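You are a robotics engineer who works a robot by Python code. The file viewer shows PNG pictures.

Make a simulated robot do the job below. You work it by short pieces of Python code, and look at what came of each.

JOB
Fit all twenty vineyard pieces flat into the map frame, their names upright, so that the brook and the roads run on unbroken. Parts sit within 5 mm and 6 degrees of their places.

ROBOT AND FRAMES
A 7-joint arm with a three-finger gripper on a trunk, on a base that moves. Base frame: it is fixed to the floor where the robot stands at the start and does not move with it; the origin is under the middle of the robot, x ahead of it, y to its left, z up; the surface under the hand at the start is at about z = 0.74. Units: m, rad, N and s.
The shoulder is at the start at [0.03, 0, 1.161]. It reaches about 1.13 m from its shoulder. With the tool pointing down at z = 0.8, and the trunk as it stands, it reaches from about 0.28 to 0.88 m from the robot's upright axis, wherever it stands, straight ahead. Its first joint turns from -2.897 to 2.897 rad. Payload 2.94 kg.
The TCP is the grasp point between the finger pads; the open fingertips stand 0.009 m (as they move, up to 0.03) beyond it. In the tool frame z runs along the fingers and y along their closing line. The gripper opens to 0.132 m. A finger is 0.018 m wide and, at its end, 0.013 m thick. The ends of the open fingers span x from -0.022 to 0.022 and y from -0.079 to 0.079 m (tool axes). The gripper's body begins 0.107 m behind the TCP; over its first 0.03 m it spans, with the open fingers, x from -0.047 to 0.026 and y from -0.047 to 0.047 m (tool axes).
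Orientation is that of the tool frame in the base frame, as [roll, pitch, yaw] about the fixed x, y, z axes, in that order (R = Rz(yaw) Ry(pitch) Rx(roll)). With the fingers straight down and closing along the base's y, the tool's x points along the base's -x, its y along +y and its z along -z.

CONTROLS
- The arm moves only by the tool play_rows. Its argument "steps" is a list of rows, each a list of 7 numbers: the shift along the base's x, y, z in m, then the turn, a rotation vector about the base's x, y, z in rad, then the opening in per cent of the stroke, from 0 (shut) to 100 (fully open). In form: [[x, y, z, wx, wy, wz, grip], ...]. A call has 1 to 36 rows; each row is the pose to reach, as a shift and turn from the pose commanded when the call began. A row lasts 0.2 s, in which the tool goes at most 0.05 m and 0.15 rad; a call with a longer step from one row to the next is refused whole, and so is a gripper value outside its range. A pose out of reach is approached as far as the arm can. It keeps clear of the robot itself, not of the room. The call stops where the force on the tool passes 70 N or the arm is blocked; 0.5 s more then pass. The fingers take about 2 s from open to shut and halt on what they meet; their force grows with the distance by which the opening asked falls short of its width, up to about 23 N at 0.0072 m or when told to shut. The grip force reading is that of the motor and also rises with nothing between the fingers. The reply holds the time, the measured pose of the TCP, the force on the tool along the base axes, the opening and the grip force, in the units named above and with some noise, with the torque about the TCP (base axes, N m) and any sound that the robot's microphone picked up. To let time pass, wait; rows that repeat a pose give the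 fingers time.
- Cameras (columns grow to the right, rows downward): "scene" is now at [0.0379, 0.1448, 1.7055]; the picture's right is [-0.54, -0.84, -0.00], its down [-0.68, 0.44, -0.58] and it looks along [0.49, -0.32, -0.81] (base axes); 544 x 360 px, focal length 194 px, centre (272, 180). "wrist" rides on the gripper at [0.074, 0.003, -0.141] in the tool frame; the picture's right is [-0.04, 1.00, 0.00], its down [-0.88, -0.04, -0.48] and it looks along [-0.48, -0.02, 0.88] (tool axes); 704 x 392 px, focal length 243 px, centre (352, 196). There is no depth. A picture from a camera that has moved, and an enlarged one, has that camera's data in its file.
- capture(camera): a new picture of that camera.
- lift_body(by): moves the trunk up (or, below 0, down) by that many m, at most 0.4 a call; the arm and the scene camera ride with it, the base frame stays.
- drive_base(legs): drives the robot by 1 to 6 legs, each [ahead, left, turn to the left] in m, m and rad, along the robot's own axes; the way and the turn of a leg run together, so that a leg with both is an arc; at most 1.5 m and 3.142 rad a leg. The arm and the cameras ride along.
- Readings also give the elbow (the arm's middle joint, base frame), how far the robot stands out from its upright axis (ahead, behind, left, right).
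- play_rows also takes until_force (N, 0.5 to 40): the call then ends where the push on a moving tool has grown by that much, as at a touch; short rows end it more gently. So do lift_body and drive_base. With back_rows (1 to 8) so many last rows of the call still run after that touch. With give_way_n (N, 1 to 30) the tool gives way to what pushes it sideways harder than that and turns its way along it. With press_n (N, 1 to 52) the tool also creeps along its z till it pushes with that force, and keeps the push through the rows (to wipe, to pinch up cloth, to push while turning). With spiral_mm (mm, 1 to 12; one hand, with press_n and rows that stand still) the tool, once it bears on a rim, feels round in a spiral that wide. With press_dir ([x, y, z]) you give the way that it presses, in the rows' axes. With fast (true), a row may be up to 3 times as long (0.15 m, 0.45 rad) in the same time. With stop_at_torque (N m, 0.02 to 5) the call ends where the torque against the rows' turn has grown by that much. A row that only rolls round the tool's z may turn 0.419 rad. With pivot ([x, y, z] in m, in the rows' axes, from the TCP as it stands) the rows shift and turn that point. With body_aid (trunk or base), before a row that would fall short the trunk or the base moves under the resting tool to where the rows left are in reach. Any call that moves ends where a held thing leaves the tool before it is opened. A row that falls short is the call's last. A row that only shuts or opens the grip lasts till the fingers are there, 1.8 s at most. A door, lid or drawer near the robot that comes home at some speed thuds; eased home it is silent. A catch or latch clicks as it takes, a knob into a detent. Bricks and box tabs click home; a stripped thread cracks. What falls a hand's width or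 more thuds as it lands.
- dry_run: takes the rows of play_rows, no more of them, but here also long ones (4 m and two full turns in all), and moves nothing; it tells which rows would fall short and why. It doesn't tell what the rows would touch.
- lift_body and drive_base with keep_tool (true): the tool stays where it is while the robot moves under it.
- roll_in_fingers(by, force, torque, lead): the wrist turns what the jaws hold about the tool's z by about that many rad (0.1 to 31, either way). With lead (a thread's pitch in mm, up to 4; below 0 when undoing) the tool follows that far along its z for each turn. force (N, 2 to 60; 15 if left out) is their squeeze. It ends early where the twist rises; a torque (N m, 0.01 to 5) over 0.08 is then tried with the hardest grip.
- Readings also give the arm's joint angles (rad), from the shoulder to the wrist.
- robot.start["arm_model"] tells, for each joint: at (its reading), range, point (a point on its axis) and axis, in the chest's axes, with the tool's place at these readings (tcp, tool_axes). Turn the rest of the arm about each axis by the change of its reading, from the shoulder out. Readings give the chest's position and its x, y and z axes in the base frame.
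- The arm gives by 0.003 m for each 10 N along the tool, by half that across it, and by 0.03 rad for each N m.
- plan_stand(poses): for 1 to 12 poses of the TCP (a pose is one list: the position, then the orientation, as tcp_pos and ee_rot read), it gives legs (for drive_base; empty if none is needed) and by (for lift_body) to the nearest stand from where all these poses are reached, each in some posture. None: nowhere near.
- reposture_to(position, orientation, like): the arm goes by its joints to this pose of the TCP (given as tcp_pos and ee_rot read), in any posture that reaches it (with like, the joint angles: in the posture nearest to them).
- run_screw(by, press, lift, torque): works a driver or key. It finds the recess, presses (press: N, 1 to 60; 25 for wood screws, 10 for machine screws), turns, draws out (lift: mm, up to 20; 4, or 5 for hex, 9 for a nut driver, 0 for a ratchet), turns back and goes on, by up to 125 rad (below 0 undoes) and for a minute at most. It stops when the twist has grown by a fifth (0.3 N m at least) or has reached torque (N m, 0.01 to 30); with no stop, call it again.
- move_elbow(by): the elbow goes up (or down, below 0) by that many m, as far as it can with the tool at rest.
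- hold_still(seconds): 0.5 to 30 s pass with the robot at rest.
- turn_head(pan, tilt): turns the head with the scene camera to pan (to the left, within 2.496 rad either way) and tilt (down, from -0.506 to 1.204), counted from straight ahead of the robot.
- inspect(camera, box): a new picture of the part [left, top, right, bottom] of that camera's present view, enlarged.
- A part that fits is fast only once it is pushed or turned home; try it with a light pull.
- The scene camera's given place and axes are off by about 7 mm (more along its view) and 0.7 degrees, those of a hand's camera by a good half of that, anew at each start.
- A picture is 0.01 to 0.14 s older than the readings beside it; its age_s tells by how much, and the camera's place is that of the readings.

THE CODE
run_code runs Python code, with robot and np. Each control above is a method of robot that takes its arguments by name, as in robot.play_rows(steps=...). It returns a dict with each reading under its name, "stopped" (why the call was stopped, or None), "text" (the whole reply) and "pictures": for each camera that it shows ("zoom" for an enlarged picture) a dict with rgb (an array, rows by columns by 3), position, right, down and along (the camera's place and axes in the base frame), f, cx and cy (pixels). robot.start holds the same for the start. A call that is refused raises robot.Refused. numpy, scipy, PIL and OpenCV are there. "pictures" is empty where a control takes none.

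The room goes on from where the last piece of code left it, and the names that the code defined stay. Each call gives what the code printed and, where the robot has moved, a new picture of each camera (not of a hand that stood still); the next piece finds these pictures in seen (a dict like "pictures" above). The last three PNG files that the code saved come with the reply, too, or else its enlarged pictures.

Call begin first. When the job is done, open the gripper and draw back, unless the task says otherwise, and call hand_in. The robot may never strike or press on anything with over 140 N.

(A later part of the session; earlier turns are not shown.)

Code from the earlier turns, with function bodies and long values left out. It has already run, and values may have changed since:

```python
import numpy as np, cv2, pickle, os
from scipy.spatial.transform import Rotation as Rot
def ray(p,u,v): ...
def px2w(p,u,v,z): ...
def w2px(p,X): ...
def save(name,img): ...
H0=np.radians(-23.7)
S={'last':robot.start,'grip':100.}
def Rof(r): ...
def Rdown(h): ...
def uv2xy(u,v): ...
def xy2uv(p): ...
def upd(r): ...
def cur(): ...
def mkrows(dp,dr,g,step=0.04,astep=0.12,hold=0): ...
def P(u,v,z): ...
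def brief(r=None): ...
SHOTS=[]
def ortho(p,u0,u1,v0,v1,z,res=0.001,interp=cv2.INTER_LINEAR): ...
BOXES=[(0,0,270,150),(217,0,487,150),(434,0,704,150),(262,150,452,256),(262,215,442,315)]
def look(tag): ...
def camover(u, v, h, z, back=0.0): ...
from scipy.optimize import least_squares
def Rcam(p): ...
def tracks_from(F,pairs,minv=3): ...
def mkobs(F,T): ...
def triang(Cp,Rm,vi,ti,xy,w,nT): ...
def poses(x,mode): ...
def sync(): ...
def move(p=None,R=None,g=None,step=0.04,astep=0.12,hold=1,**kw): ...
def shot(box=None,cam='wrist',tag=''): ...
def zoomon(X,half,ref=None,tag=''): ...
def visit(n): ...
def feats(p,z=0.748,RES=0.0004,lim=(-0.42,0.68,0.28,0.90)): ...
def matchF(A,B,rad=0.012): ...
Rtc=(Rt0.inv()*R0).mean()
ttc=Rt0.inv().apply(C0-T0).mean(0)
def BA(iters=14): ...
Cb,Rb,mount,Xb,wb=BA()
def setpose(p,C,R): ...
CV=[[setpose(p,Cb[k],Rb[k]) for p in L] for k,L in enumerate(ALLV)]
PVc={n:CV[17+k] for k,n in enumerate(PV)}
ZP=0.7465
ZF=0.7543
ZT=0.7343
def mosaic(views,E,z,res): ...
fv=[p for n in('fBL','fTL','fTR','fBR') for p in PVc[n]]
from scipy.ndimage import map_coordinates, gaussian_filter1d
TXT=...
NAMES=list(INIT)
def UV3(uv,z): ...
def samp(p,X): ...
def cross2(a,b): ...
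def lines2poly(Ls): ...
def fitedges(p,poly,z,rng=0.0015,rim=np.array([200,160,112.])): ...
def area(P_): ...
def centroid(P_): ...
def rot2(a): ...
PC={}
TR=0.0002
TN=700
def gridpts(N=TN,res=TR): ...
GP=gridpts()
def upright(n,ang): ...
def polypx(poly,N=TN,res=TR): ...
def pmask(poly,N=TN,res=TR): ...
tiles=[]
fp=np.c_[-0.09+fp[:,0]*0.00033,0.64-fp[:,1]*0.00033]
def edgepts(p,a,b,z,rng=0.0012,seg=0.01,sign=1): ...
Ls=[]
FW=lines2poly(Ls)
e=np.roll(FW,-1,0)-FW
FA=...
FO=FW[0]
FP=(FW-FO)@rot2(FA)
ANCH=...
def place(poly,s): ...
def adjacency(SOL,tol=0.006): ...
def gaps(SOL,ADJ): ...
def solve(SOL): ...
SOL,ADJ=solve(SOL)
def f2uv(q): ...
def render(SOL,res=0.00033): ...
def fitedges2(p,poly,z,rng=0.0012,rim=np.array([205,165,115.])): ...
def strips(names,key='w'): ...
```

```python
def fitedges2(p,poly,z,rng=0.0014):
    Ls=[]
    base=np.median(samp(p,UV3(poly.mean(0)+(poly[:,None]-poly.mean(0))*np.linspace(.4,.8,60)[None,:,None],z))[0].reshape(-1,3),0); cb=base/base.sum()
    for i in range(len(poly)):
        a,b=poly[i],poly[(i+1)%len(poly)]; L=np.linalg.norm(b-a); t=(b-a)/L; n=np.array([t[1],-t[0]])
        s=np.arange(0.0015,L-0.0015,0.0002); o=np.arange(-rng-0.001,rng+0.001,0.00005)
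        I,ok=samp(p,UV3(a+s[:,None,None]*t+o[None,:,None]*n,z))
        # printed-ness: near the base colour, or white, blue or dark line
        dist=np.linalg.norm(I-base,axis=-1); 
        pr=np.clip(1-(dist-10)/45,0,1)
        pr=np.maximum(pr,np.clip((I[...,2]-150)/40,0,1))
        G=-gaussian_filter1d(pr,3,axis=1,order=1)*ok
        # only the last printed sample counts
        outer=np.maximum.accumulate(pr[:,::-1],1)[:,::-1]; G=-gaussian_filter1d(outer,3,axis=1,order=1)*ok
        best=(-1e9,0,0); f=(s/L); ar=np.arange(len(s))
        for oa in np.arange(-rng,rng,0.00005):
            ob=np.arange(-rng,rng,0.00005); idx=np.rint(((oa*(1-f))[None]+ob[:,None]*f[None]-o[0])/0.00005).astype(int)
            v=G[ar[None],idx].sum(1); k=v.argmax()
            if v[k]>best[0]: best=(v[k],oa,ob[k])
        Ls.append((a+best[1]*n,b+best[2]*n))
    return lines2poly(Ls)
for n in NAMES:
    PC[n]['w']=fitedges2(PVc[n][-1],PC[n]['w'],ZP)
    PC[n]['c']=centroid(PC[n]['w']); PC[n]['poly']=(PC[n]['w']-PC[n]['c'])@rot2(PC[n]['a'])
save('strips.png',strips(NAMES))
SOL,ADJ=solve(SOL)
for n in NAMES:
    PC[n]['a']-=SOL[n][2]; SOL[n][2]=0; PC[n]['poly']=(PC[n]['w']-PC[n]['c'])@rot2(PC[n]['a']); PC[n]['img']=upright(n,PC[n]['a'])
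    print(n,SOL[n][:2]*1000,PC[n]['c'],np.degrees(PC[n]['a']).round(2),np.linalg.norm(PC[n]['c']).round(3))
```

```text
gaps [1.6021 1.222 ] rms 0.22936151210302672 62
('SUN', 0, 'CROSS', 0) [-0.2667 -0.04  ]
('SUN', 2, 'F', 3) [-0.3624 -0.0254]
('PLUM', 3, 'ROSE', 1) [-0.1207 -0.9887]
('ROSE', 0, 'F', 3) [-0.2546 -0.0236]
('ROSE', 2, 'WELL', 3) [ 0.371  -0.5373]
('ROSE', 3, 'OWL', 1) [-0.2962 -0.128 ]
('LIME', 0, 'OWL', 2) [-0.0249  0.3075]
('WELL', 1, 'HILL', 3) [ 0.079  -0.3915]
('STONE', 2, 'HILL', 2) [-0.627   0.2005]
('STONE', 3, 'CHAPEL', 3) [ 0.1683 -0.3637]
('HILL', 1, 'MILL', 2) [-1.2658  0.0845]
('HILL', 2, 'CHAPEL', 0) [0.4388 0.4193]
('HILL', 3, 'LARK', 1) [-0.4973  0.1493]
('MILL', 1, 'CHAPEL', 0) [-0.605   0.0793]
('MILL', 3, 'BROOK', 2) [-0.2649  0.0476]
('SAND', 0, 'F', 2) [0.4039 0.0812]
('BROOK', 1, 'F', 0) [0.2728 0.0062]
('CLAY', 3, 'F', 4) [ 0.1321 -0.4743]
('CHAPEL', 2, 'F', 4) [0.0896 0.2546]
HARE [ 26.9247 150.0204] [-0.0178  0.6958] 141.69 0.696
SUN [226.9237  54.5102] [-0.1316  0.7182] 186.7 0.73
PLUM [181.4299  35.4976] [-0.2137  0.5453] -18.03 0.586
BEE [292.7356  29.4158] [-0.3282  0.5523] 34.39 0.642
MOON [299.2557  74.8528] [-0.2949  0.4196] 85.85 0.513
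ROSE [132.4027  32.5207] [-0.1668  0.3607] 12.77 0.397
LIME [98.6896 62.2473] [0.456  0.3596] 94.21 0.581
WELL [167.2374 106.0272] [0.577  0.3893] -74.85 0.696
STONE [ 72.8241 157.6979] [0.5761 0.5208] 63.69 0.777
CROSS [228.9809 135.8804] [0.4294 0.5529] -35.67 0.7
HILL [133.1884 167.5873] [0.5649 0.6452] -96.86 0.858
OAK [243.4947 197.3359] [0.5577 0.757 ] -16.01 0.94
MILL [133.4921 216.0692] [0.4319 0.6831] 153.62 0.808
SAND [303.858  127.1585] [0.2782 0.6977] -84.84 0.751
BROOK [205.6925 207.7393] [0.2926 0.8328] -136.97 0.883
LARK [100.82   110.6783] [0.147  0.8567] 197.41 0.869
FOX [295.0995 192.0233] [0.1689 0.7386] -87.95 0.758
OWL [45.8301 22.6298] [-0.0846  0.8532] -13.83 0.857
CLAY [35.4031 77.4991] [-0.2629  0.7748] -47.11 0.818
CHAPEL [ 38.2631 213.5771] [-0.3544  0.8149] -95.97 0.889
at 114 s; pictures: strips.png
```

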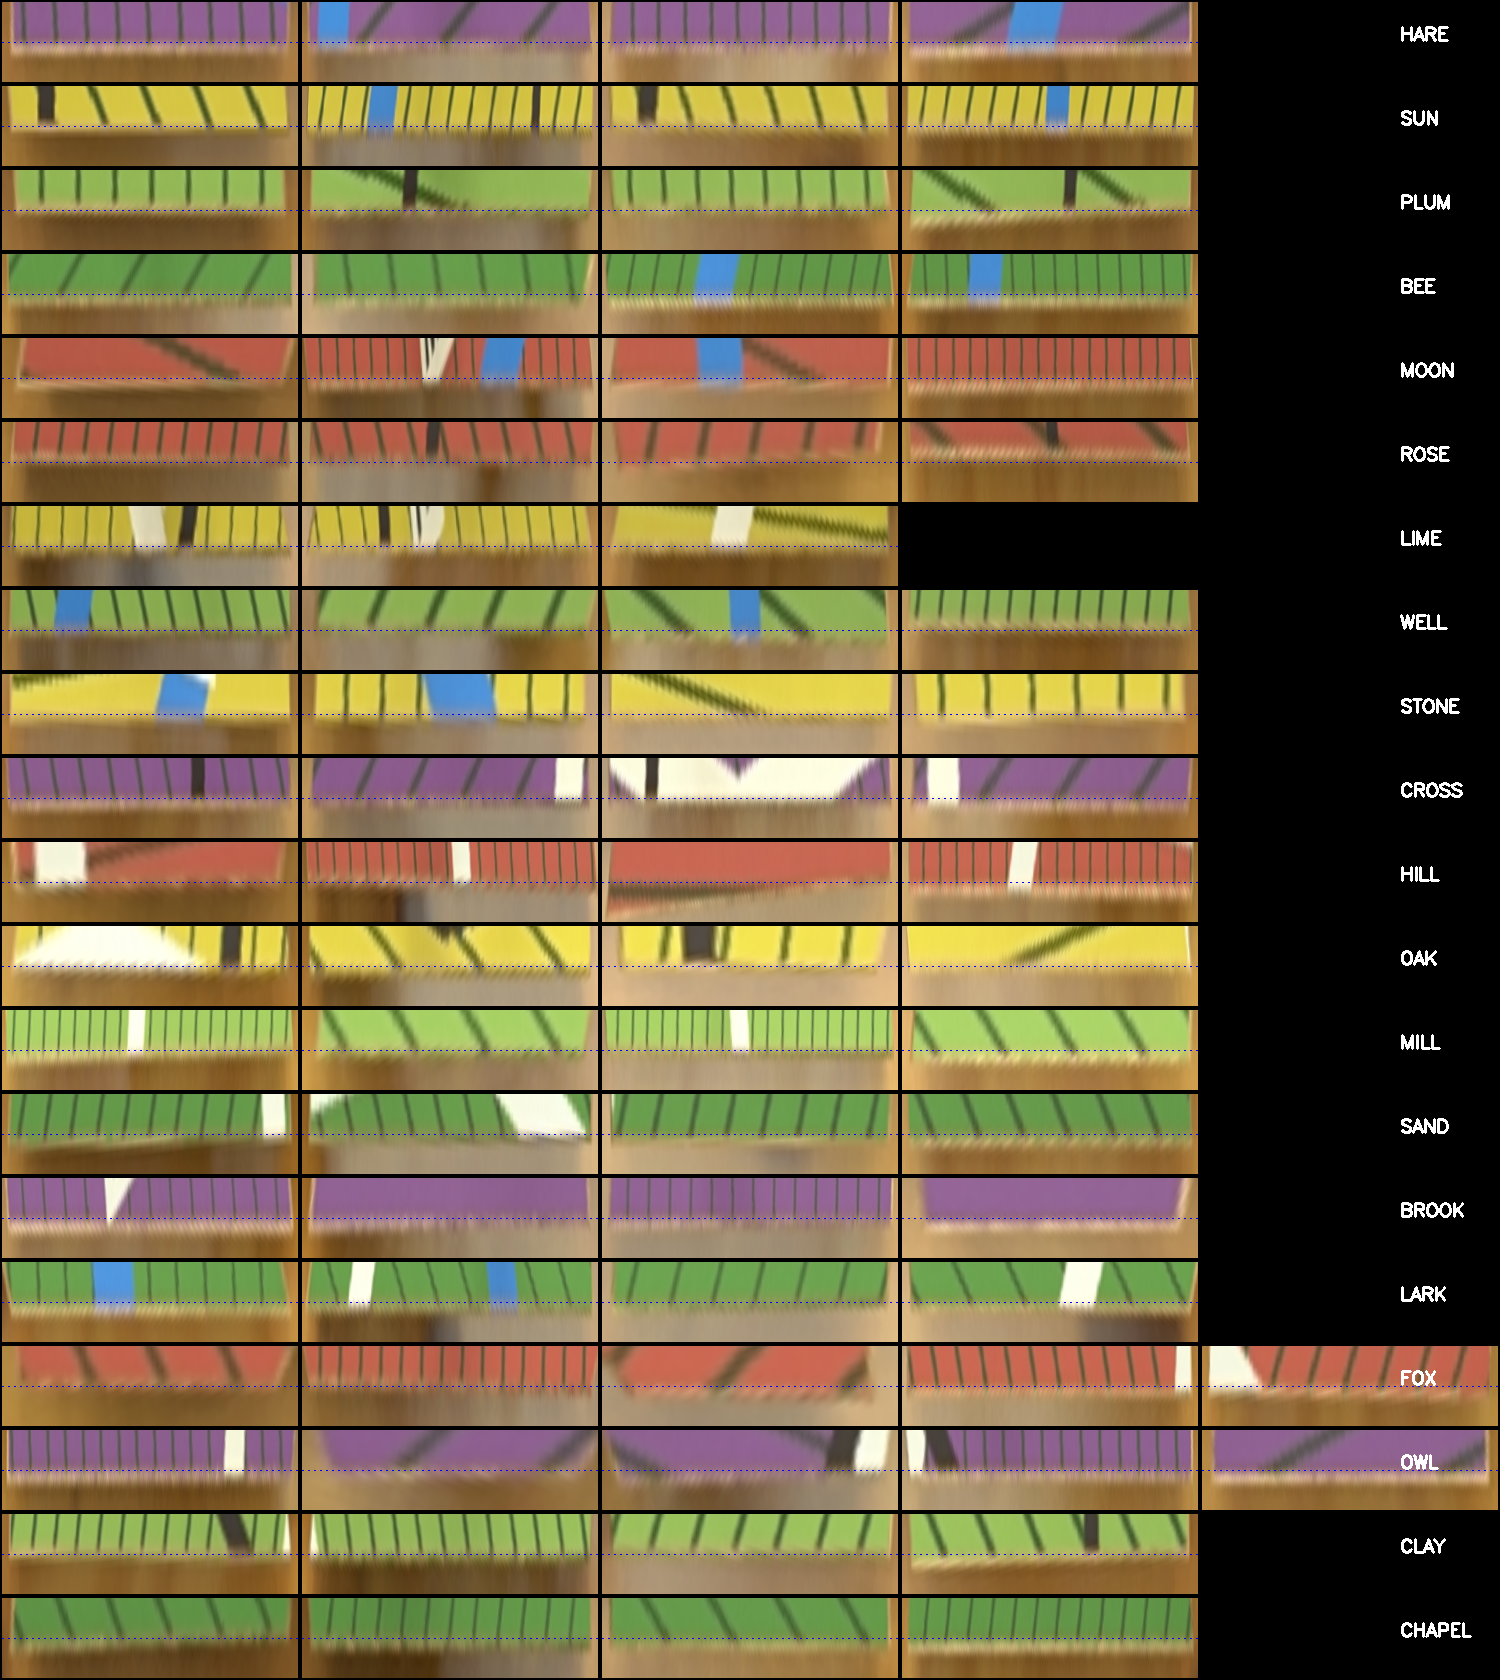

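```python
COL=dict(HARE='p',SUN='y',PLUM='g',BEE='g',MOON='r',ROSE='r',LIME='y',WELL='g',STONE='y',CROSS='p',HILL='r',OAK='y',MILL='g',SAND='g',BROOK='p',LARK='g',FOX='r',OWL='p',CLAY='g',CHAPEL='g')
def lab(I): return cv2.cvtColor((I/255).astype(np.float32).reshape(-1,1,3),cv2.COLOR_RGB2Lab).reshape(I.shape)
def chroma(I,c):
    Lb=lab(I); return {'g':-Lb[...,1],'y':-Lb[...,1],'r':Lb[...,1],'p':-Lb[...,2]}[c]
def fitedges3(p,poly,z,c):
    Ls=[]
    base=np.median(chroma(samp(p,UV3(poly.mean(0)+(poly[:,None]-poly.mean(0))*np.linspace(.4,.8,60)[None,:,None],z))[0],c))
    wood={'g':-9,'y':-9,'r':11,'p':-27}[c]; th=(base+wood)/2
    for i in range(len(poly)):
        a,b=poly[i],poly[(i+1)%len(poly)]; L=np.linalg.norm(b-a); t=(b-a)/L; n=np.array([t[1],-t[0]])
        s=np.arange(0.002,L-0.002,0.0002); o=np.arange(-0.0025,0.0025,0.00004)
        I,ok=samp(p,UV3(a+s[:,None,None]*t+o[None,:,None]*n,z))
        ch=gaussian_filter1d(chroma(I,c),1.5,axis=0); white=(I[...,2]>185)&(I[...,0]>200)
        pr=(ch>th)|white
        k=len(o)-1-np.argmax(pr[:,::-1],1); val=pr.any(1)&(k>15)&(k<len(o)-3)
        kk=np.clip(k-12,0,None); val&=(ch[np.arange(len(s)),kk]>base-0.25*(base-wood))|white[np.arange(len(s)),kk]
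        ss,oo=s[val]/L,o[k[val]]*1e3
        best=(0,)
        rs=np.random.RandomState(0)
        for _ in range(400):
            j=rs.choice(len(ss),2,replace=False)
            if abs(ss[j[0]]-ss[j[1]])<0.15: continue
            f=np.polyfit(ss[j],oo[j],1); sc=np.exp(-((np.polyval(f,ss)-oo)/0.1)**2).sum()
            if sc>best[0]: best=(sc,f)
        f=least_squares(lambda f:np.polyval(f,ss)-oo,best[1],loss='cauchy',f_scale=0.08).x*1e-3
        Ls.append((a+f[1]*n,b+(f[0]+f[1])*n))
    return lines2poly(Ls)
for n in NAMES:
    PC[n]['w']=fitedges3(PVc[n][-1],PC[n]['w'],ZP,COL[n])
    PC[n]['c']=centroid(PC[n]['w']); PC[n]['poly']=(PC[n]['w']-PC[n]['c'])@rot2(PC[n]['a'])
save('strips.png',strips(NAMES))
SOL,ADJ=solve(SOL)
for n in NAMES:
    PC[n]['a']-=SOL[n][2]; SOL[n][2]=0; PC[n]['poly']=(PC[n]['w']-PC[n]['c'])@rot2(PC[n]['a']); PC[n]['img']=upright(n,PC[n]['a'])
    print(n,SOL[n][:2]*1000,PC[n]['c'],np.degrees(PC[n]['a']).round(2),np.linalg.norm(PC[n]['c']).round(3))
```

```text
gaps [1.5138 1.2231] rms 0.18489997238897388 62
('STONE', 1, 'LARK', 1) [ 0.0222 -0.3229]
('STONE', 2, 'HILL', 2) [-0.3768  0.9627]
('HILL', 1, 'MILL', 2) [-0.0791  0.3546]
('HILL', 2, 'CHAPEL', 0) [1.1    0.9551]
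('HILL', 3, 'LARK', 1) [-0.2564  0.0287]
HARE [ 26.9742 149.6432] [-0.0178  0.6958] 141.72 0.696
SUN [226.7142  54.6416] [-0.1314  0.7182] 186.88 0.73
PLUM [180.9459  35.3847] [-0.2137  0.5455] -18.06 0.586
BEE [292.6314  29.5206] [-0.3281  0.5523] 34.5 0.642
MOON [299.2707  74.9208] [-0.2949  0.4196] 85.91 0.513
ROSE [132.1496  32.2554] [-0.1665  0.3608] 12.75 0.397
LIME [98.9761 61.6993] [0.4562 0.3595] 94.09 0.581
WELL [167.3329 105.1958] [0.5772 0.3894] -74.98 0.696
STONE [ 72.943  157.3394] [0.5762 0.5208] 63.64 0.777
CROSS [229.1091 135.8973] [0.4294 0.5528] -35.51 0.7
HILL [133.6178 166.9287] [0.5648 0.6453] -96.31 0.858
OAK [243.77   197.3167] [0.558 0.757] -16.15 0.94
MILL [133.8637 215.993 ] [0.4317 0.6832] 153.84 0.808
SAND [303.9932 127.1701] [0.2781 0.6977] -84.75 0.751
BROOK [205.9809 207.7785] [0.2926 0.8328] -136.94 0.883
LARK [100.9967 110.2348] [0.147  0.8566] 197.47 0.869
FOX [295.179  192.0366] [0.1688 0.7387] -88.11 0.758
OWL [45.9607 22.6062] [-0.0846  0.8532] -13.75 0.857
CLAY [35.5685 77.3735] [-0.2628  0.7748] -47.14 0.818
CHAPEL [ 38.2797 213.3858] [-0.3545  0.815 ] -96.04 0.889
at 114 s; pictures: strips.png
```

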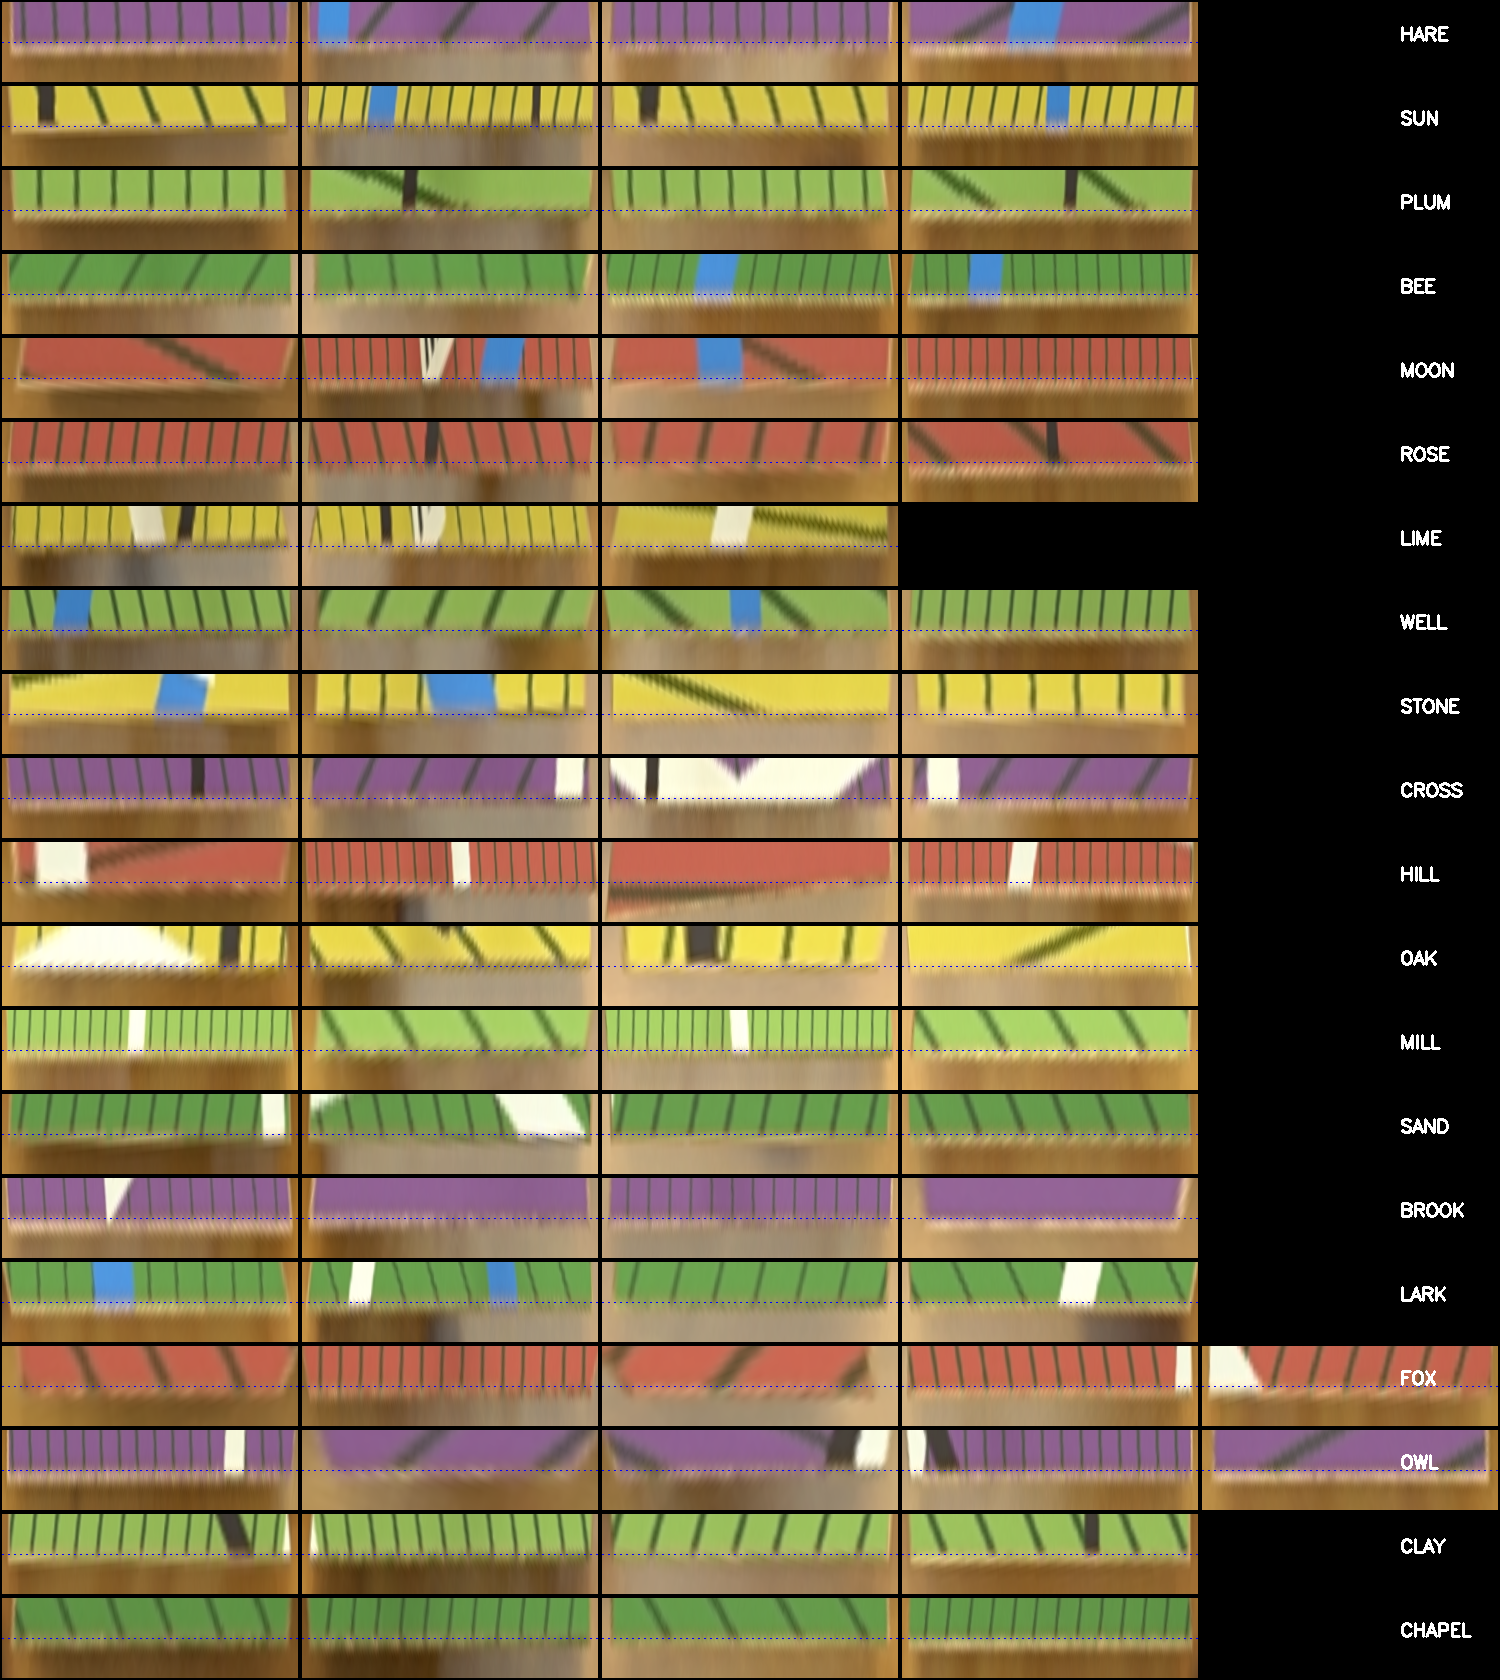

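```python
n='HILL'; q=PC[n]['w']; Ls=[(q[i],q[(i+1)%4]) for i in range(4)]; a,b=Ls[2]; t=(b-a)/np.linalg.norm(b-a); nn=np.array([t[1],-t[0]]); Ls[2]=(a+0.0016*nn,b-0.0001*nn)
PC[n]['w']=lines2poly(Ls); PC[n]['c']=centroid(PC[n]['w']); PC[n]['poly']=(PC[n]['w']-PC[n]['c'])@rot2(PC[n]['a'])
SOL,ADJ=solve(SOL)
for n in NAMES:
    PC[n]['a']-=SOL[n][2]; SOL[n][2]=0; PC[n]['poly']=(PC[n]['w']-PC[n]['c'])@rot2(PC[n]['a']); PC[n]['img']=upright(n,PC[n]['a'])
pickle.dump(dict(PC=PC,SOL=SOL,FO=FO,FA=FA,FP=FP,mount=mount),open('sol.pkl','wb'))
move(P(-0.3,0.7,0.92)); sync()
move(P(-0.14,0.50,0.90),Rdown(H0+np.radians(0)),hold=2); brief()
r=move(g=20,hold=3); brief()
p=shot([232,100,472,300])
# knob seen from the side in earlier shots
def bestviews(X,minang=35,k=4):
    out=[]
    for L in CV:
        for p in L:
            q=w2px(p,X); d=X-p['position']; ang=np.degrees(np.arccos(-d[2]/np.linalg.norm(d)))
            if 80<q[0]<624 and 80<q[1]<312 and ang>minang and d@p['along']>0: out.append((p['f']/(d@p['along']),ang,p,q))
    return sorted(out,key=lambda a:-a[0])[:k]
tl=[]
for n in ['MILL','SUN','FOX','OWL']:
    X=UV3(PC[n]['c'],ZP)
    for sc,ang,p,q in bestviews(X,40,2):
        M=np.array([[4,0,200-4*q[0]+1.5],[0,4,200-4*q[1]+1.5]]); im=cv2.warpAffine(p['rgb'],M,(400,400),flags=cv2.INTER_CUBIC)
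        for h in (0,0.02):
            c=(w2px(p,X+[0,0,h]+0.006*np.c_[np.cos(np.arange(0,6.3,.4)),np.sin(np.arange(0,6.3,.4)),np.zeros(16)])-q)*4+200
            for x in c: cv2.circle(im,(int(x[0]),int(x[1])),1,(0,0,255),-1)
        tl.append(im)
save('knob.png',np.vstack([np.hstack(tl[:4]),np.hstack(tl[4:8])]))
save('fing.png',SHOTS[-1]['rgb'])
```

```text
gaps [1.5    1.2143] rms 0.07367848657056626 62
('STONE', 1, 'LARK', 1) [-0.0207 -0.2803]
t 120.5 p [0.5145, -0.0748, 0.9013] uv [-0.1383  0.5012] rot [-3.14, -0.006, 2.731] F [0.2, -0.1, 1.6] w 0.1319 0.1 q [0.155, 0.223, 0.613, 1.778, 0.0, 0.527, 0.255]
t 123.0 p [0.5144, -0.0747, 0.9012] uv [-0.1384  0.501 ] rot [3.141, -0.002, 2.734] F [-0.6, 0.7, -0.5] w 0.0263 0.0 q [0.157, 0.222, 0.614, 1.78, 0.005, 0.522, 0.248]
Traceback (most recent call last):
  File "code22", line 29, in <module>
    save('knob.png',np.vstack([np.hstack(tl[:4]),np.hstack(tl[4:8])]))
                    ~~~~~~~~~^^^^^^^^^^^^^^^^^^^^^^^^^^^^^^^^^^^^^^^^
ValueError: all the input array dimensions except for the concatenation axis must match exactly, but along dimension 1, the array at index 0 has size 1600 and the array at index 1 has size 1200
at 123 s; pictures: scene, wrist, 329_zoom.png
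```

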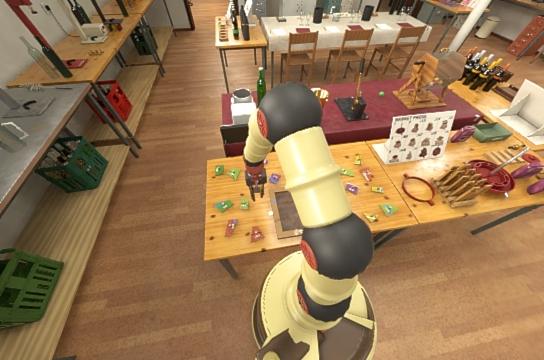

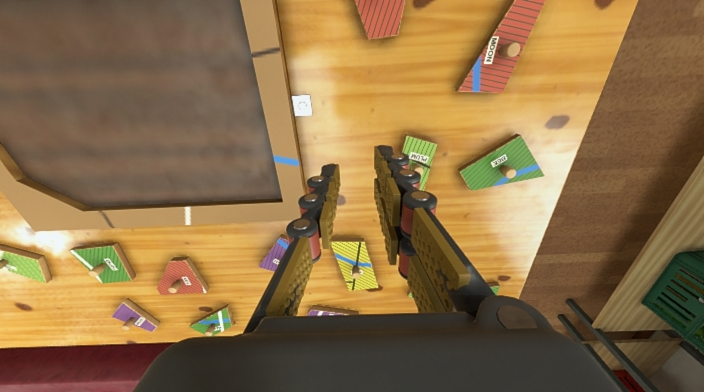

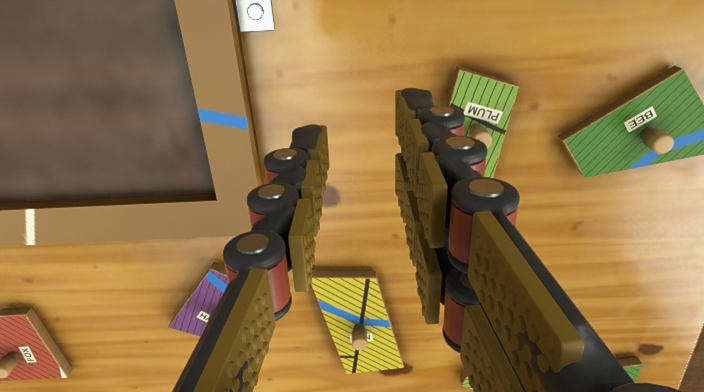

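```python
save('knob.png',np.vstack([np.hstack(tl[:3]),np.hstack(tl[3:6])]))
def mountfix(p):
    """camera pose: mean of the picture's pose and of the TCP reading, with the mount error put right"""
    Rt=Rot.from_euler('xyz',p['rot']); C=(p['position']+p['tcp']+Rt.apply(ttc))/2
    Ra=Rcam(p); R=Rot.from_rotvec(((Rt*Rtc)*Ra.inv()).as_rotvec()/2)*Ra
    return setpose(p,C+R.apply(mount[:3]*1e-3),R*Rot.from_rotvec(mount[3:]*1e-3))
r=move(P(-0.125,0.60,0.79),Rdown(H0),g=9,hold=3); brief()
def rel(d,g=None,step=0.004,hold=0,dr=(0,0,0),**kw):
    if g is not None: S['grip']=float(g)
    d=np.asarray(d,float); dr=np.asarray(dr,float)
    r=upd(robot.play_rows(steps=mkrows(d,dr,S['grip'],step,0.1,hold),**kw))
    S['cp']=S['cp']+d; S['cR']=Rot.from_rotvec(dr)*S['cR']
    if r['stopped']: sync()
    return r
r=rel([0,0,-0.05],step=0.002,until_force=3); brief(); print(r['text'][:300])
p=shot([262,100,442,200])
r=upd(robot.hold_still(seconds=0.5)); print(r['mean force']); brief()
```

```text
t 125.2 p [0.6012, -0.1272, 0.7913] uv [-0.1252  0.6016] rot [3.14, -0.002, 2.731] F [-0.3, 0.0, 0.1] w 0.0117 0.0 q [0.227, 0.578, 0.602, 1.459, 0.005, 0.499, 0.18]
STOPPED: stopped in row 14: the force on the tool changed by as much as was asked; the commanded pose now lies on the row's line, as far along as the tool got
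t 128.5 p [0.6005, -0.1273, 0.7677] uv [-0.1248  0.601 ] rot [3.139, -0.001, 2.732] F [-1.0, 0.1, -1.3] w 0.0117 0.1 q [0.222, 0.616, 0.614, 1.438, 0.005, 0.469, 0.185]
time_s: 128.5
tcp_pos: [0.6005, -0.1273, 0.7677]
ee_rot: [3.139, -0.001, 2.732]
force: [-1.0, 0.1, -1.3]
ft_torque: [0.0, 0.0, 0.03]
gripper_width: 0.0117
gripper_force: 0.1
joint angles: [0.222, 0.616, 0.614, 1.438, 0.005, 0.469, 0.185]
elbow: [0.3752, -0.0782, 1.3855]
joints allow a turn about the
[0.13, 0.24, 0.02]
t 129.0 p [0.6004, -0.1274, 0.7678] uv [-0.1247  0.601 ] rot [3.141, -0.003, 2.731] F [0.1, 0.5, -0.1] w 0.0117 0.1 q [0.222, 0.616, 0.614, 1.438, 0.007, 0.469, 0.183]
at 129 s; pictures: scene, wrist, knob.png
```

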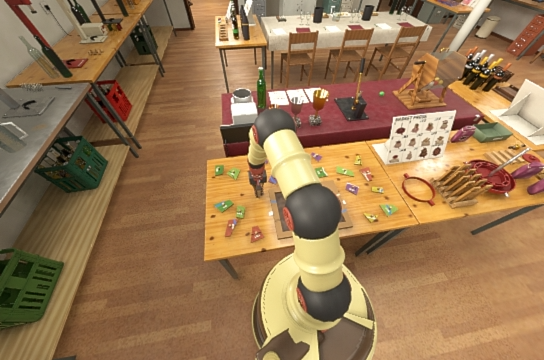

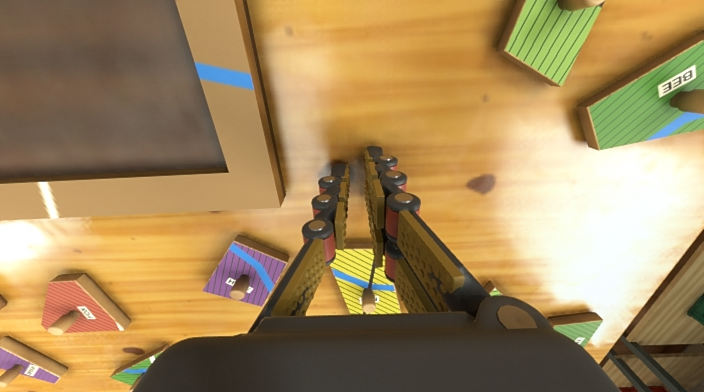

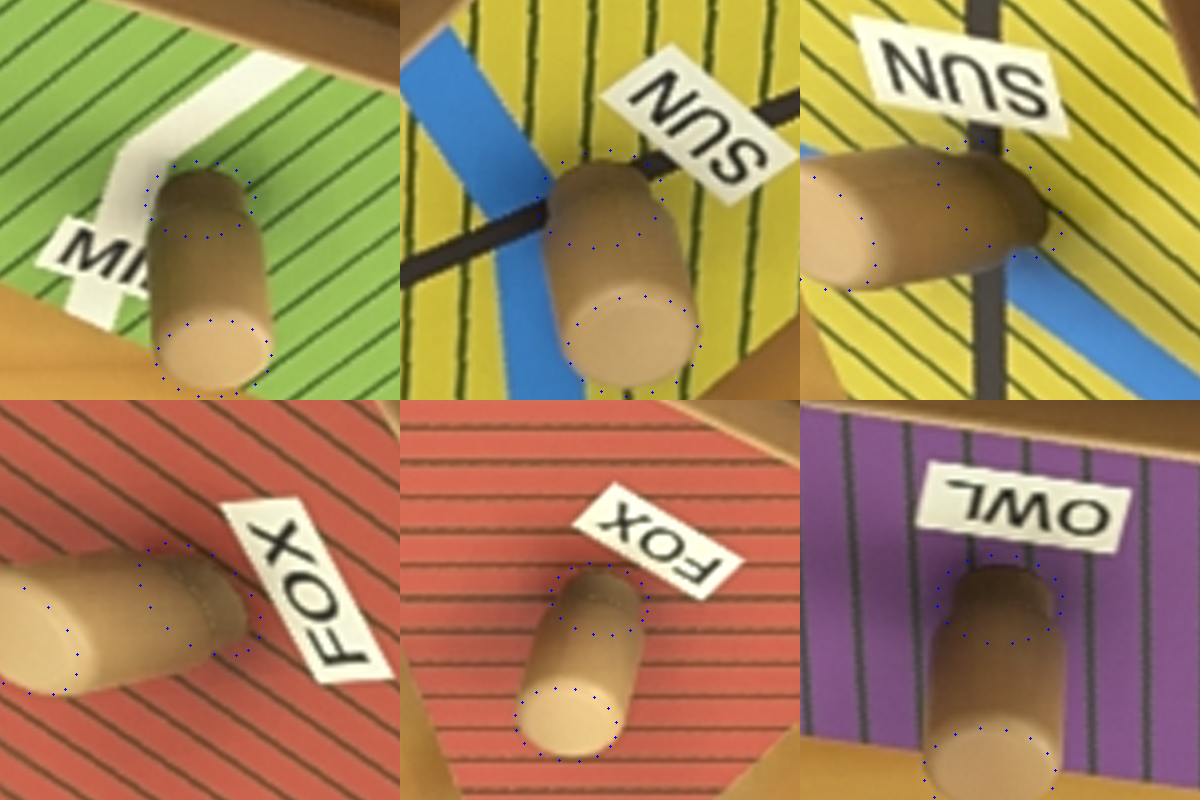

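```python
seq=[]
for i in range(10):
    r=rel([0,0,-0.0005],hold=4); mf=r.get('mean force'); print(S['cp'],r['tcp_pos'],mf,r['ft_torque'],r['gripper_width'])
    seq.append([shot(b,tag='t') for b in BOXES[:3]])
    if mf[2]>4: break
r=rel([0,0,0.02],hold=1); brief()
```

```text
[ 0.6005 -0.1273  0.7672] [0.6016, -0.1284, 0.7675] [-0.41, 0.49, 1.23] [0.02, 0.03, 0.0] 0.0117
[ 0.6005 -0.1273  0.7667] [0.6016, -0.1284, 0.7675] [-0.54, 1.4, 3.97] [0.04, -0.05, 0.04] 0.0113
[ 0.6005 -0.1273  0.7662] [0.6016, -0.1283, 0.7675] [-1.36, -0.36, 4.01] [-0.04, 0.03, 0.0] 0.0113
t 133.7 p [0.6001, -0.1281, 0.7851] uv [-0.1239  0.601 ] rot [3.138, -0.001, 2.733] F [-0.5, 0.2, 0.0] w 0.0118 0.0 q [0.223, 0.585, 0.607, 1.456, 0.007, 0.49, 0.182]
at 134 s; pictures: scene, wrist, 345_zoom.png, 346_zoom.png, 347_zoom.png
```

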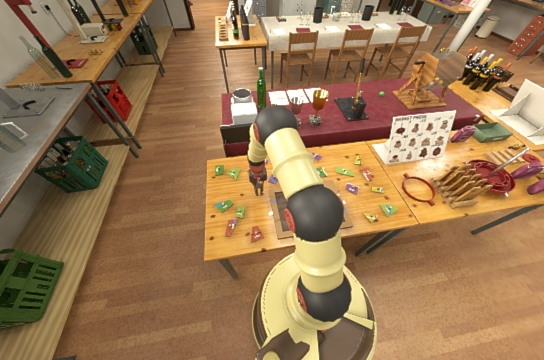

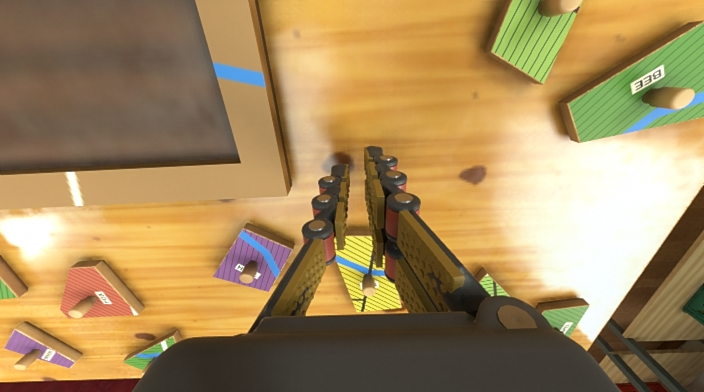

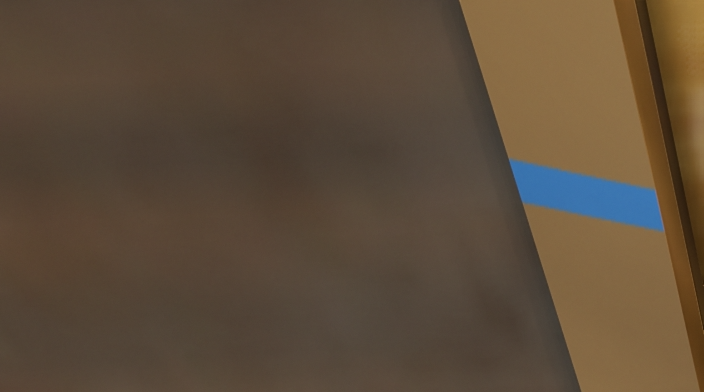

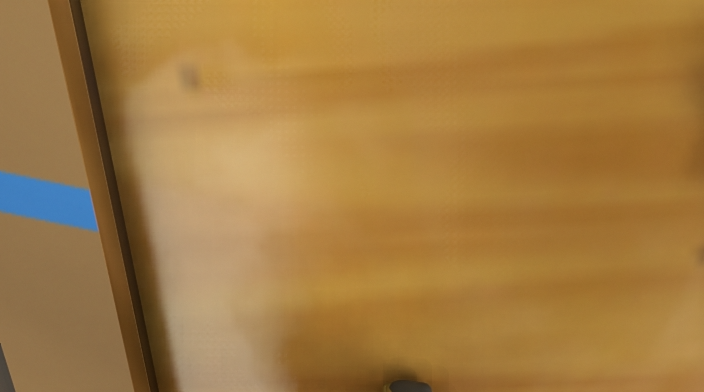

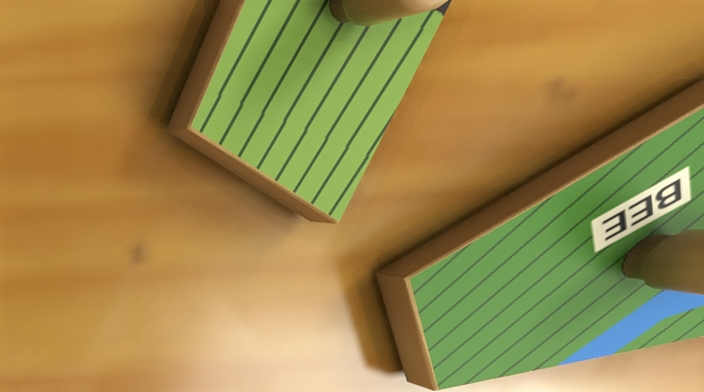

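```python
TIP=0.7677-ZT
def Rz(a): return Rot.from_euler('z',a)
AUV=H0-np.pi/2      # base heading of the u axis
class Pose:
    def __init__(s,t,R): s.t=np.array(t,float); s.R=R
    def __mul__(s,o): return Pose(s.t+s.R.apply(o.t),s.R*o.R)
    def inv(s): Ri=s.R.inv(); return Pose(-Ri.apply(s.t),Ri)
    def ap(s,X): X=np.asarray(X,float); return X@s.R.as_matrix().T+s.t
    def yaw(s): m=s.R.as_matrix(); return np.arctan2(m[1,0]-m[0,1],m[0,0]+m[1,1])
    def tilt(s): m=s.R.as_matrix(); return np.degrees(m[:2,2])
    def __repr__(s): return 't=%s yaw=%.2f tilt=%s'%((s.t*1000).round(2),np.degrees(s.yaw()),s.tilt().round(2))
def campose(p): return Pose(p['position'],Rcam(p))
FRAME=Pose(UV3(FO,ZF),Rz(AUV+FA))
def z3(q,z=0): q=np.asarray(q,float); return np.concatenate([q,np.zeros(q.shape[:-1]+(1,))+z],-1)
def fullpx(p,X):
    d=X-p['position']; zz=d@p['along']; return np.stack([352+243*(d@p['right'])/zz,196+243*(d@p['down'])/zz],-1)
def mkmask(polys,dil=3):
    m=np.zeros((392,704),np.uint8)
    for q in polys: cv2.fillPoly(m,[np.array(q,np.int32)],1)
    return cv2.dilate(m,np.ones((2*dil+1,2*dil+1),np.uint8))>0
PALM=[(130,392),(150,355),(185,336),(255,328),(262,315),(475,310),(485,298),(520,294),(560,330),(590,350),(610,392)]
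M_SHUT=mkmask([PALM,[(331,162),(351,162),(348,248),(335,255),(314,316),(248,330),(300,240),(302,222),(312,196),(319,180)],[(364,146),(382,146),(397,160),(407,176),(420,197),(424,212),(482,300),(482,316),(396,316),(370,250),(364,200)]],2)
M_25=mkmask([PALM,[(320,164),(340,164),(335,248),(318,262),(300,316),(240,334),(287,240),(286,222),(299,196),(306,180)],[(374,145),(392,145),(409,158),(421,174),(437,197),(441,212),(495,300),(495,316),(408,316),(385,255),(374,200)]],2)
M_MID=M_SHUT|M_25
M_OPEN=mkmask([PALM,[(250,178),(267,178),(267,205),(215,275),(235,335),(180,340),(139,270),(150,250),(190,218),(215,197)],[(455,150),(480,152),(545,185),(605,215),(607,245),(550,330),(500,300),(485,262),(448,215)]],2)
def sampN(shots,X,occ=None,order=1):
    """sample the best shot for each leading index of X"""
    out=np.zeros(X.shape[:-1]+(3,),np.float32); got=np.zeros(X.shape[0],bool); ax=tuple(range(1,X.ndim-1))
    if occ is not None:
        q=np.rint(fullpx(shots[0],X)).astype(int); bad=occ[np.clip(q[...,1],0,391),np.clip(q[...,0],0,703)]
        bad=bad.any(ax) if ax else bad
    else: bad=np.zeros(len(X),bool)
    zz=(X-shots[0]['position'])@shots[0]['along']; bad|=((zz<0.02).any(ax) if ax else zz<0.02)
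    for p in sorted(shots,key=lambda p:-p['f']):
        k=np.where(~got&~bad)[0]
        if not len(k): break
        q=w2px(p,X[k])-0.5; ok=(q[...,0]>=0)&(q[...,0]<=p['rgb'].shape[1]-1)&(q[...,1]>=0)&(q[...,1]<=p['rgb'].shape[0]-1)
        ok=ok.all(ax) if ax else ok
        if not ok.any(): continue
        q=q[ok]; im=p['rgb'].astype(np.float32)
        out[k[ok]]=np.stack([map_coordinates(im[...,c],[q[...,1],q[...,0]],order=1) for c in range(3)],-1); got[k[ok]]=True
    return out,got
DO=0.00005
def firstedge(I,o,T=16):
    """I: n x m x 3 profiles that start on a plain side"""
    ref=I[:,:8].mean(1,keepdims=True); sc=np.clip(np.linalg.norm(ref,axis=-1)/220,0.6,1.2)
    D=np.linalg.norm(I-ref,axis=-1)/sc; hit=D>T; k=hit.argmax(1); ok=hit.any(1)&(k>9)&(k<len(o)-6)
    ar=np.arange(len(I)); idx=np.clip(k[:,None]+np.arange(9),0,len(o)-1); top=D[ar[:,None],idx].max(1)
    k2=(D>top[:,None]/2).argmax(1); k2=np.clip(k2,1,None); d0,d1=D[ar,k2-1],D[ar,k2]
    pos=o[k2-1]+DO*np.clip((top/2-d0)/(d1-d0+1e-6),0,1)
    return pos,ok&(top>24)&(k2>8),ref[:,0]
def measure(shots,pose,cp,cn,rng,occ,extra=None):
    o=np.arange(-rng-0.0005,rng+0.0005,DO); ct=np.c_[-cn[:,1],cn[:,0]]
    X=pose.ap(z3(cp[:,None,None]+o[None,:,None,None]*cn[:,None,None]+np.array([-.0002,0,.0002])[None,None,:,None]*ct[:,None,None]))
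    I,got=sampN(shots,X,occ); pos,ok,ref=firstedge(I.mean(2),o)
    return pos,ok&got,ref
def track(shots,pose,M,occ,rngs=(0.002,0.0008,0.0006),sig=(2,2,2,3,3,5),pivot=None,vis=None,prior=None):
    """fit the pose of plane model M; sig: prior in mm and mrad about 'pivot'"""
    C=shots[0]['position']; p0=prior or pose; pv=p0.t if pivot is None else np.asarray(pivot); sig=np.array(sig,float)
    def mk(x): R=Rot.from_rotvec(x[3:]*1e-3); return Pose(pv+R.apply(p0.t-pv)+x[:3]*1e-3,R*p0.R)
    R=pose.R*p0.R.inv(); x=np.r_[(pose.t-pv-R.apply(p0.t-pv))*1e3,R.as_rotvec()*1e3]
    for rng in rngs:
        k=M['room']>=rng+0.0005-1e-9
        if vis is not None: k=k&vis(pose,M['p'])
        cp,cn=M['p'][k],M['n'][k]
        pos,ok,ref=measure(shots,pose,cp,cn,rng,occ)
        cr=M['col'][k]; ok&=np.abs(ref/(ref.sum(1,keepdims=True)+1)-cr/cr.sum(1,keepdims=True)).sum(1)<0.16
        cp,cn,pos=cp[ok],cn[ok],pos[ok]
        if len(cp)<8: return pose,dict(n=len(cp),rms=9,sd=np.ones(6)*9,inl=0,pts=np.zeros((0,3)),res=np.zeros(0))
        Xm=pose.ap(z3(cp+cn*pos[:,None])); d=Xm-C; wt=np.clip(0.2/np.linalg.norm(d,axis=1),0.2,1)
        def rs(x):
            Pi=mk(x).inv(); c=Pi.ap(C); dd=Pi.R.apply(d); q=c[:2]-dd[:,:2]*(c[2]/dd[:,2:])
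            return ((q-cp)*cn).sum(1)*1e3
        s0=max(0.08,rng*1e3/5)
        for it in range(12):
            e=rs(x); J=np.stack([(rs(x+np.eye(6)[i]*0.01)-e)/0.01 for i in range(6)],1)
            s_=max(s0,rng*1e3*0.7**it); w=wt**2/(1+(e*wt/s_)**2)**2/0.25**2
            Hh=J.T@(J*w[:,None])+np.diag(1/sig**2); x=x-np.linalg.solve(Hh,J.T@(w*e)+x/sig**2)
        pose=mk(x); e=rs(x)
    return pose,dict(n=len(e),inl=int((np.abs(e)<0.2).sum()),rms=float(np.median(np.abs(e))*1.48),sd=np.sqrt(np.diag(np.linalg.inv(Hh))),pts=Xm,res=e,x=x)
# frame model from straight segments (plain side on the left of a->b, normal to the right)
def fpx(q): q=np.array(q,float); return (np.c_[-0.09+q[:,0]*0.00033,0.64-q[:,1]*0.00033]-FO)@rot2(FA)
segs=[(FP[(i+1)%5],FP[i]) for i in range(5)]
oc=fpx([(82,978),(1295,962),(1282,53),(70,69)]); segs+=[(oc[i],oc[(i+1)%4]) for i in range(4)]
for q in ([(73,314),(165,336),(165,361),(73,339)],[(79,691),(169,679),(169,690),(79,703)],[(584,62),(603,62),(572,153),(553,153)],[(919,58),(931,58),(942,148),(930,148)],[(1196,381),(1287,360),(1287,379),(1196,400)],[(1200,686),(1290,662),(1290,686),(1200,711)],[(810,879),(823,879),(802,969),(790,969)],[(378,884),(397,884),(378,974),(359,974)],[(406,907),(746,902),(747,946),(406,951)]):
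    q=fpx(q)
    for i in range(4):
        if np.linalg.norm(q[i]-q[(i+1)%4])>0.012: segs.append((q[i],q[(i+1)%4]))
FM=dict(p=[],n=[],room=[],col=[],seg=[])
FV=[PVc[n] for n in('fBL','fTL','fTR','fBR','HARE','CROSS','LIME','ROSE','PLUM')]
for si,(a,b) in enumerate(segs):
    L=np.linalg.norm(b-a); t=(b-a)/L; n=np.array([t[1],-t[0]]); s=np.arange(0.003,L-0.003,0.002 if L>0.07 else 0.001); cp=a+s[:,None]*t; cn=np.tile(n,(len(s),1))
    ss=[];oo=[]
    for Ls_ in FV:
        pos,ok,ref=measure(Ls_,FRAME,cp,cn,0.0012,M_OPEN); ok&=np.linalg.norm(FRAME.ap(z3(cp))-Ls_[0]['position'],axis=1)<0.36
        ss+=list(s[ok]/L); oo+=list(pos[ok]*1e3)
    ss,oo=np.array(ss),np.array(oo); f=least_squares(lambda f:np.polyval(f,ss)-oo,[0,np.median(oo)],loss='cauchy',f_scale=0.08)
    print(si,len(ss),f.x.round(2),np.median(np.abs(f.fun)).round(3),(a+n*f.x[1]*1e-3)*1e3,(b+n*f.x.sum()*1e-3)*1e3)
    FM['p']+=list(cp+cn*np.polyval(f.x,s/L)[:,None]*1e-3); FM['n']+=list(cn); FM['room']+=[0.01]*len(s); FM['col']+=[[170,135,88]]*len(s); FM['seg']+=[si]*len(s)
FM={k:np.array(v,float) for k,v in FM.items()}
```

```text
0 352 [-0.01 -0.  ] 0.027 [340.2782   0.0227] [ 0.     -0.0123]
1 191 [-0.1   0.01] 0.033 [340.3304 190.2908] [340.3689   0.0238]
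2 111 [ 0.04 -0.11] 0.031 [280.1451 240.507 ] [340.3788 190.342 ]
3 340 [ 0.01 -0.08] 0.045 [ -0.1058 240.5581] [280.0748 240.4929]
4 268 [ 0.05 -0.06] 0.049 [-0.0581 -0.    ] [ -0.1096 240.4797]
5 289 [-0.13  0.19] 0.023 [-30.0063 -29.7823] [370.3185 -29.7485]
6 303 [ 0.22 -0.19] 0.036 [370.1296 -29.691 ] [370.0909 270.3097]
7 189 [-0.14  0.  ] 0.033 [370.0599 270.3111] [-29.935 270.271]
8 381 [-0.13 -0.02] 0.039 [-29.9186 270.4048] [-29.8616 -29.5914]
9 104 [-0.09 -0.66] 0.077 [-29.8701 190.1858] [  0.4108 182.602 ]
10 104 [-0.05 -0.5 ] 0.053 [ -0.0048 173.1504] [-30.2766 180.7698]
11 48 [-0.73  0.38] 0.063 [-29.6785  64.7474] [-0.0152 69.0367]
12 50 [-0.34  0.17] 0.063 [-0.0444 65.2277] [-29.7555  61.0016]
13 51 [ 0.13 -0.41] 0.094 [146.3532 270.2148] [135.6016 240.3673]
14 51 [ 0.03 -0.02] 0.207 [129.0464 240.5532] [139.7111 270.4316]
15 48 [-0.1   0.01] 0.122 [254.2109 270.2156] [257.5422 240.4804]
16 59 [-0.17  0.15] 0.19 [253.6409 240.54  ] [250.2376 270.2673]
17 75 [-0.14  0.19] 0.06 [340.2681 162.2756] [370.3585 168.9396]
18 75 [-0.19  0.1 ] 0.041 [370.2436 162.8118] [340.1643 156.0963]
19 50 [-0.01 -0.4 ] 0.117 [340.0978  62.1883] [369.8983  69.7216]
20 50 [ 0.38 -0.77] 0.077 [370.0879  60.6616] [340.184  53.175]
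21 50 [ 0.5  -0.47] 0.106 [215.3924  -0.3221] [207.5817 -29.8069]
22 50 [ 1.03 -0.27] 0.098 [203.3858 -29.6982] [211.3914  -0.3276]
23 66 [-0.18 -0.57] 0.213 [74.9115 -0.0972] [ 68.416  -29.7492]
24 60 [-0.25  0.12] 0.135 [ 61.5319 -29.5265] [67.9526  0.1423]
25 116 [ 0.13 -0.05] 0.027 [77.2188 -7.5484] [189.4311  -7.5329]
26 18 [ 0.16 -0.43] 0.058 [189.8617  -7.4541] [189.8341 -21.9787]
27 114 [0.12 0.01] 0.023 [189.5658 -21.9752] [ 77.0236 -21.9962]
28 27 [-0.13 -0.99] 0.04 [ 76.0306 -22.1056] [76.0974 -7.5852]
at 134 s; pictures: none, as the robot has not moved
```

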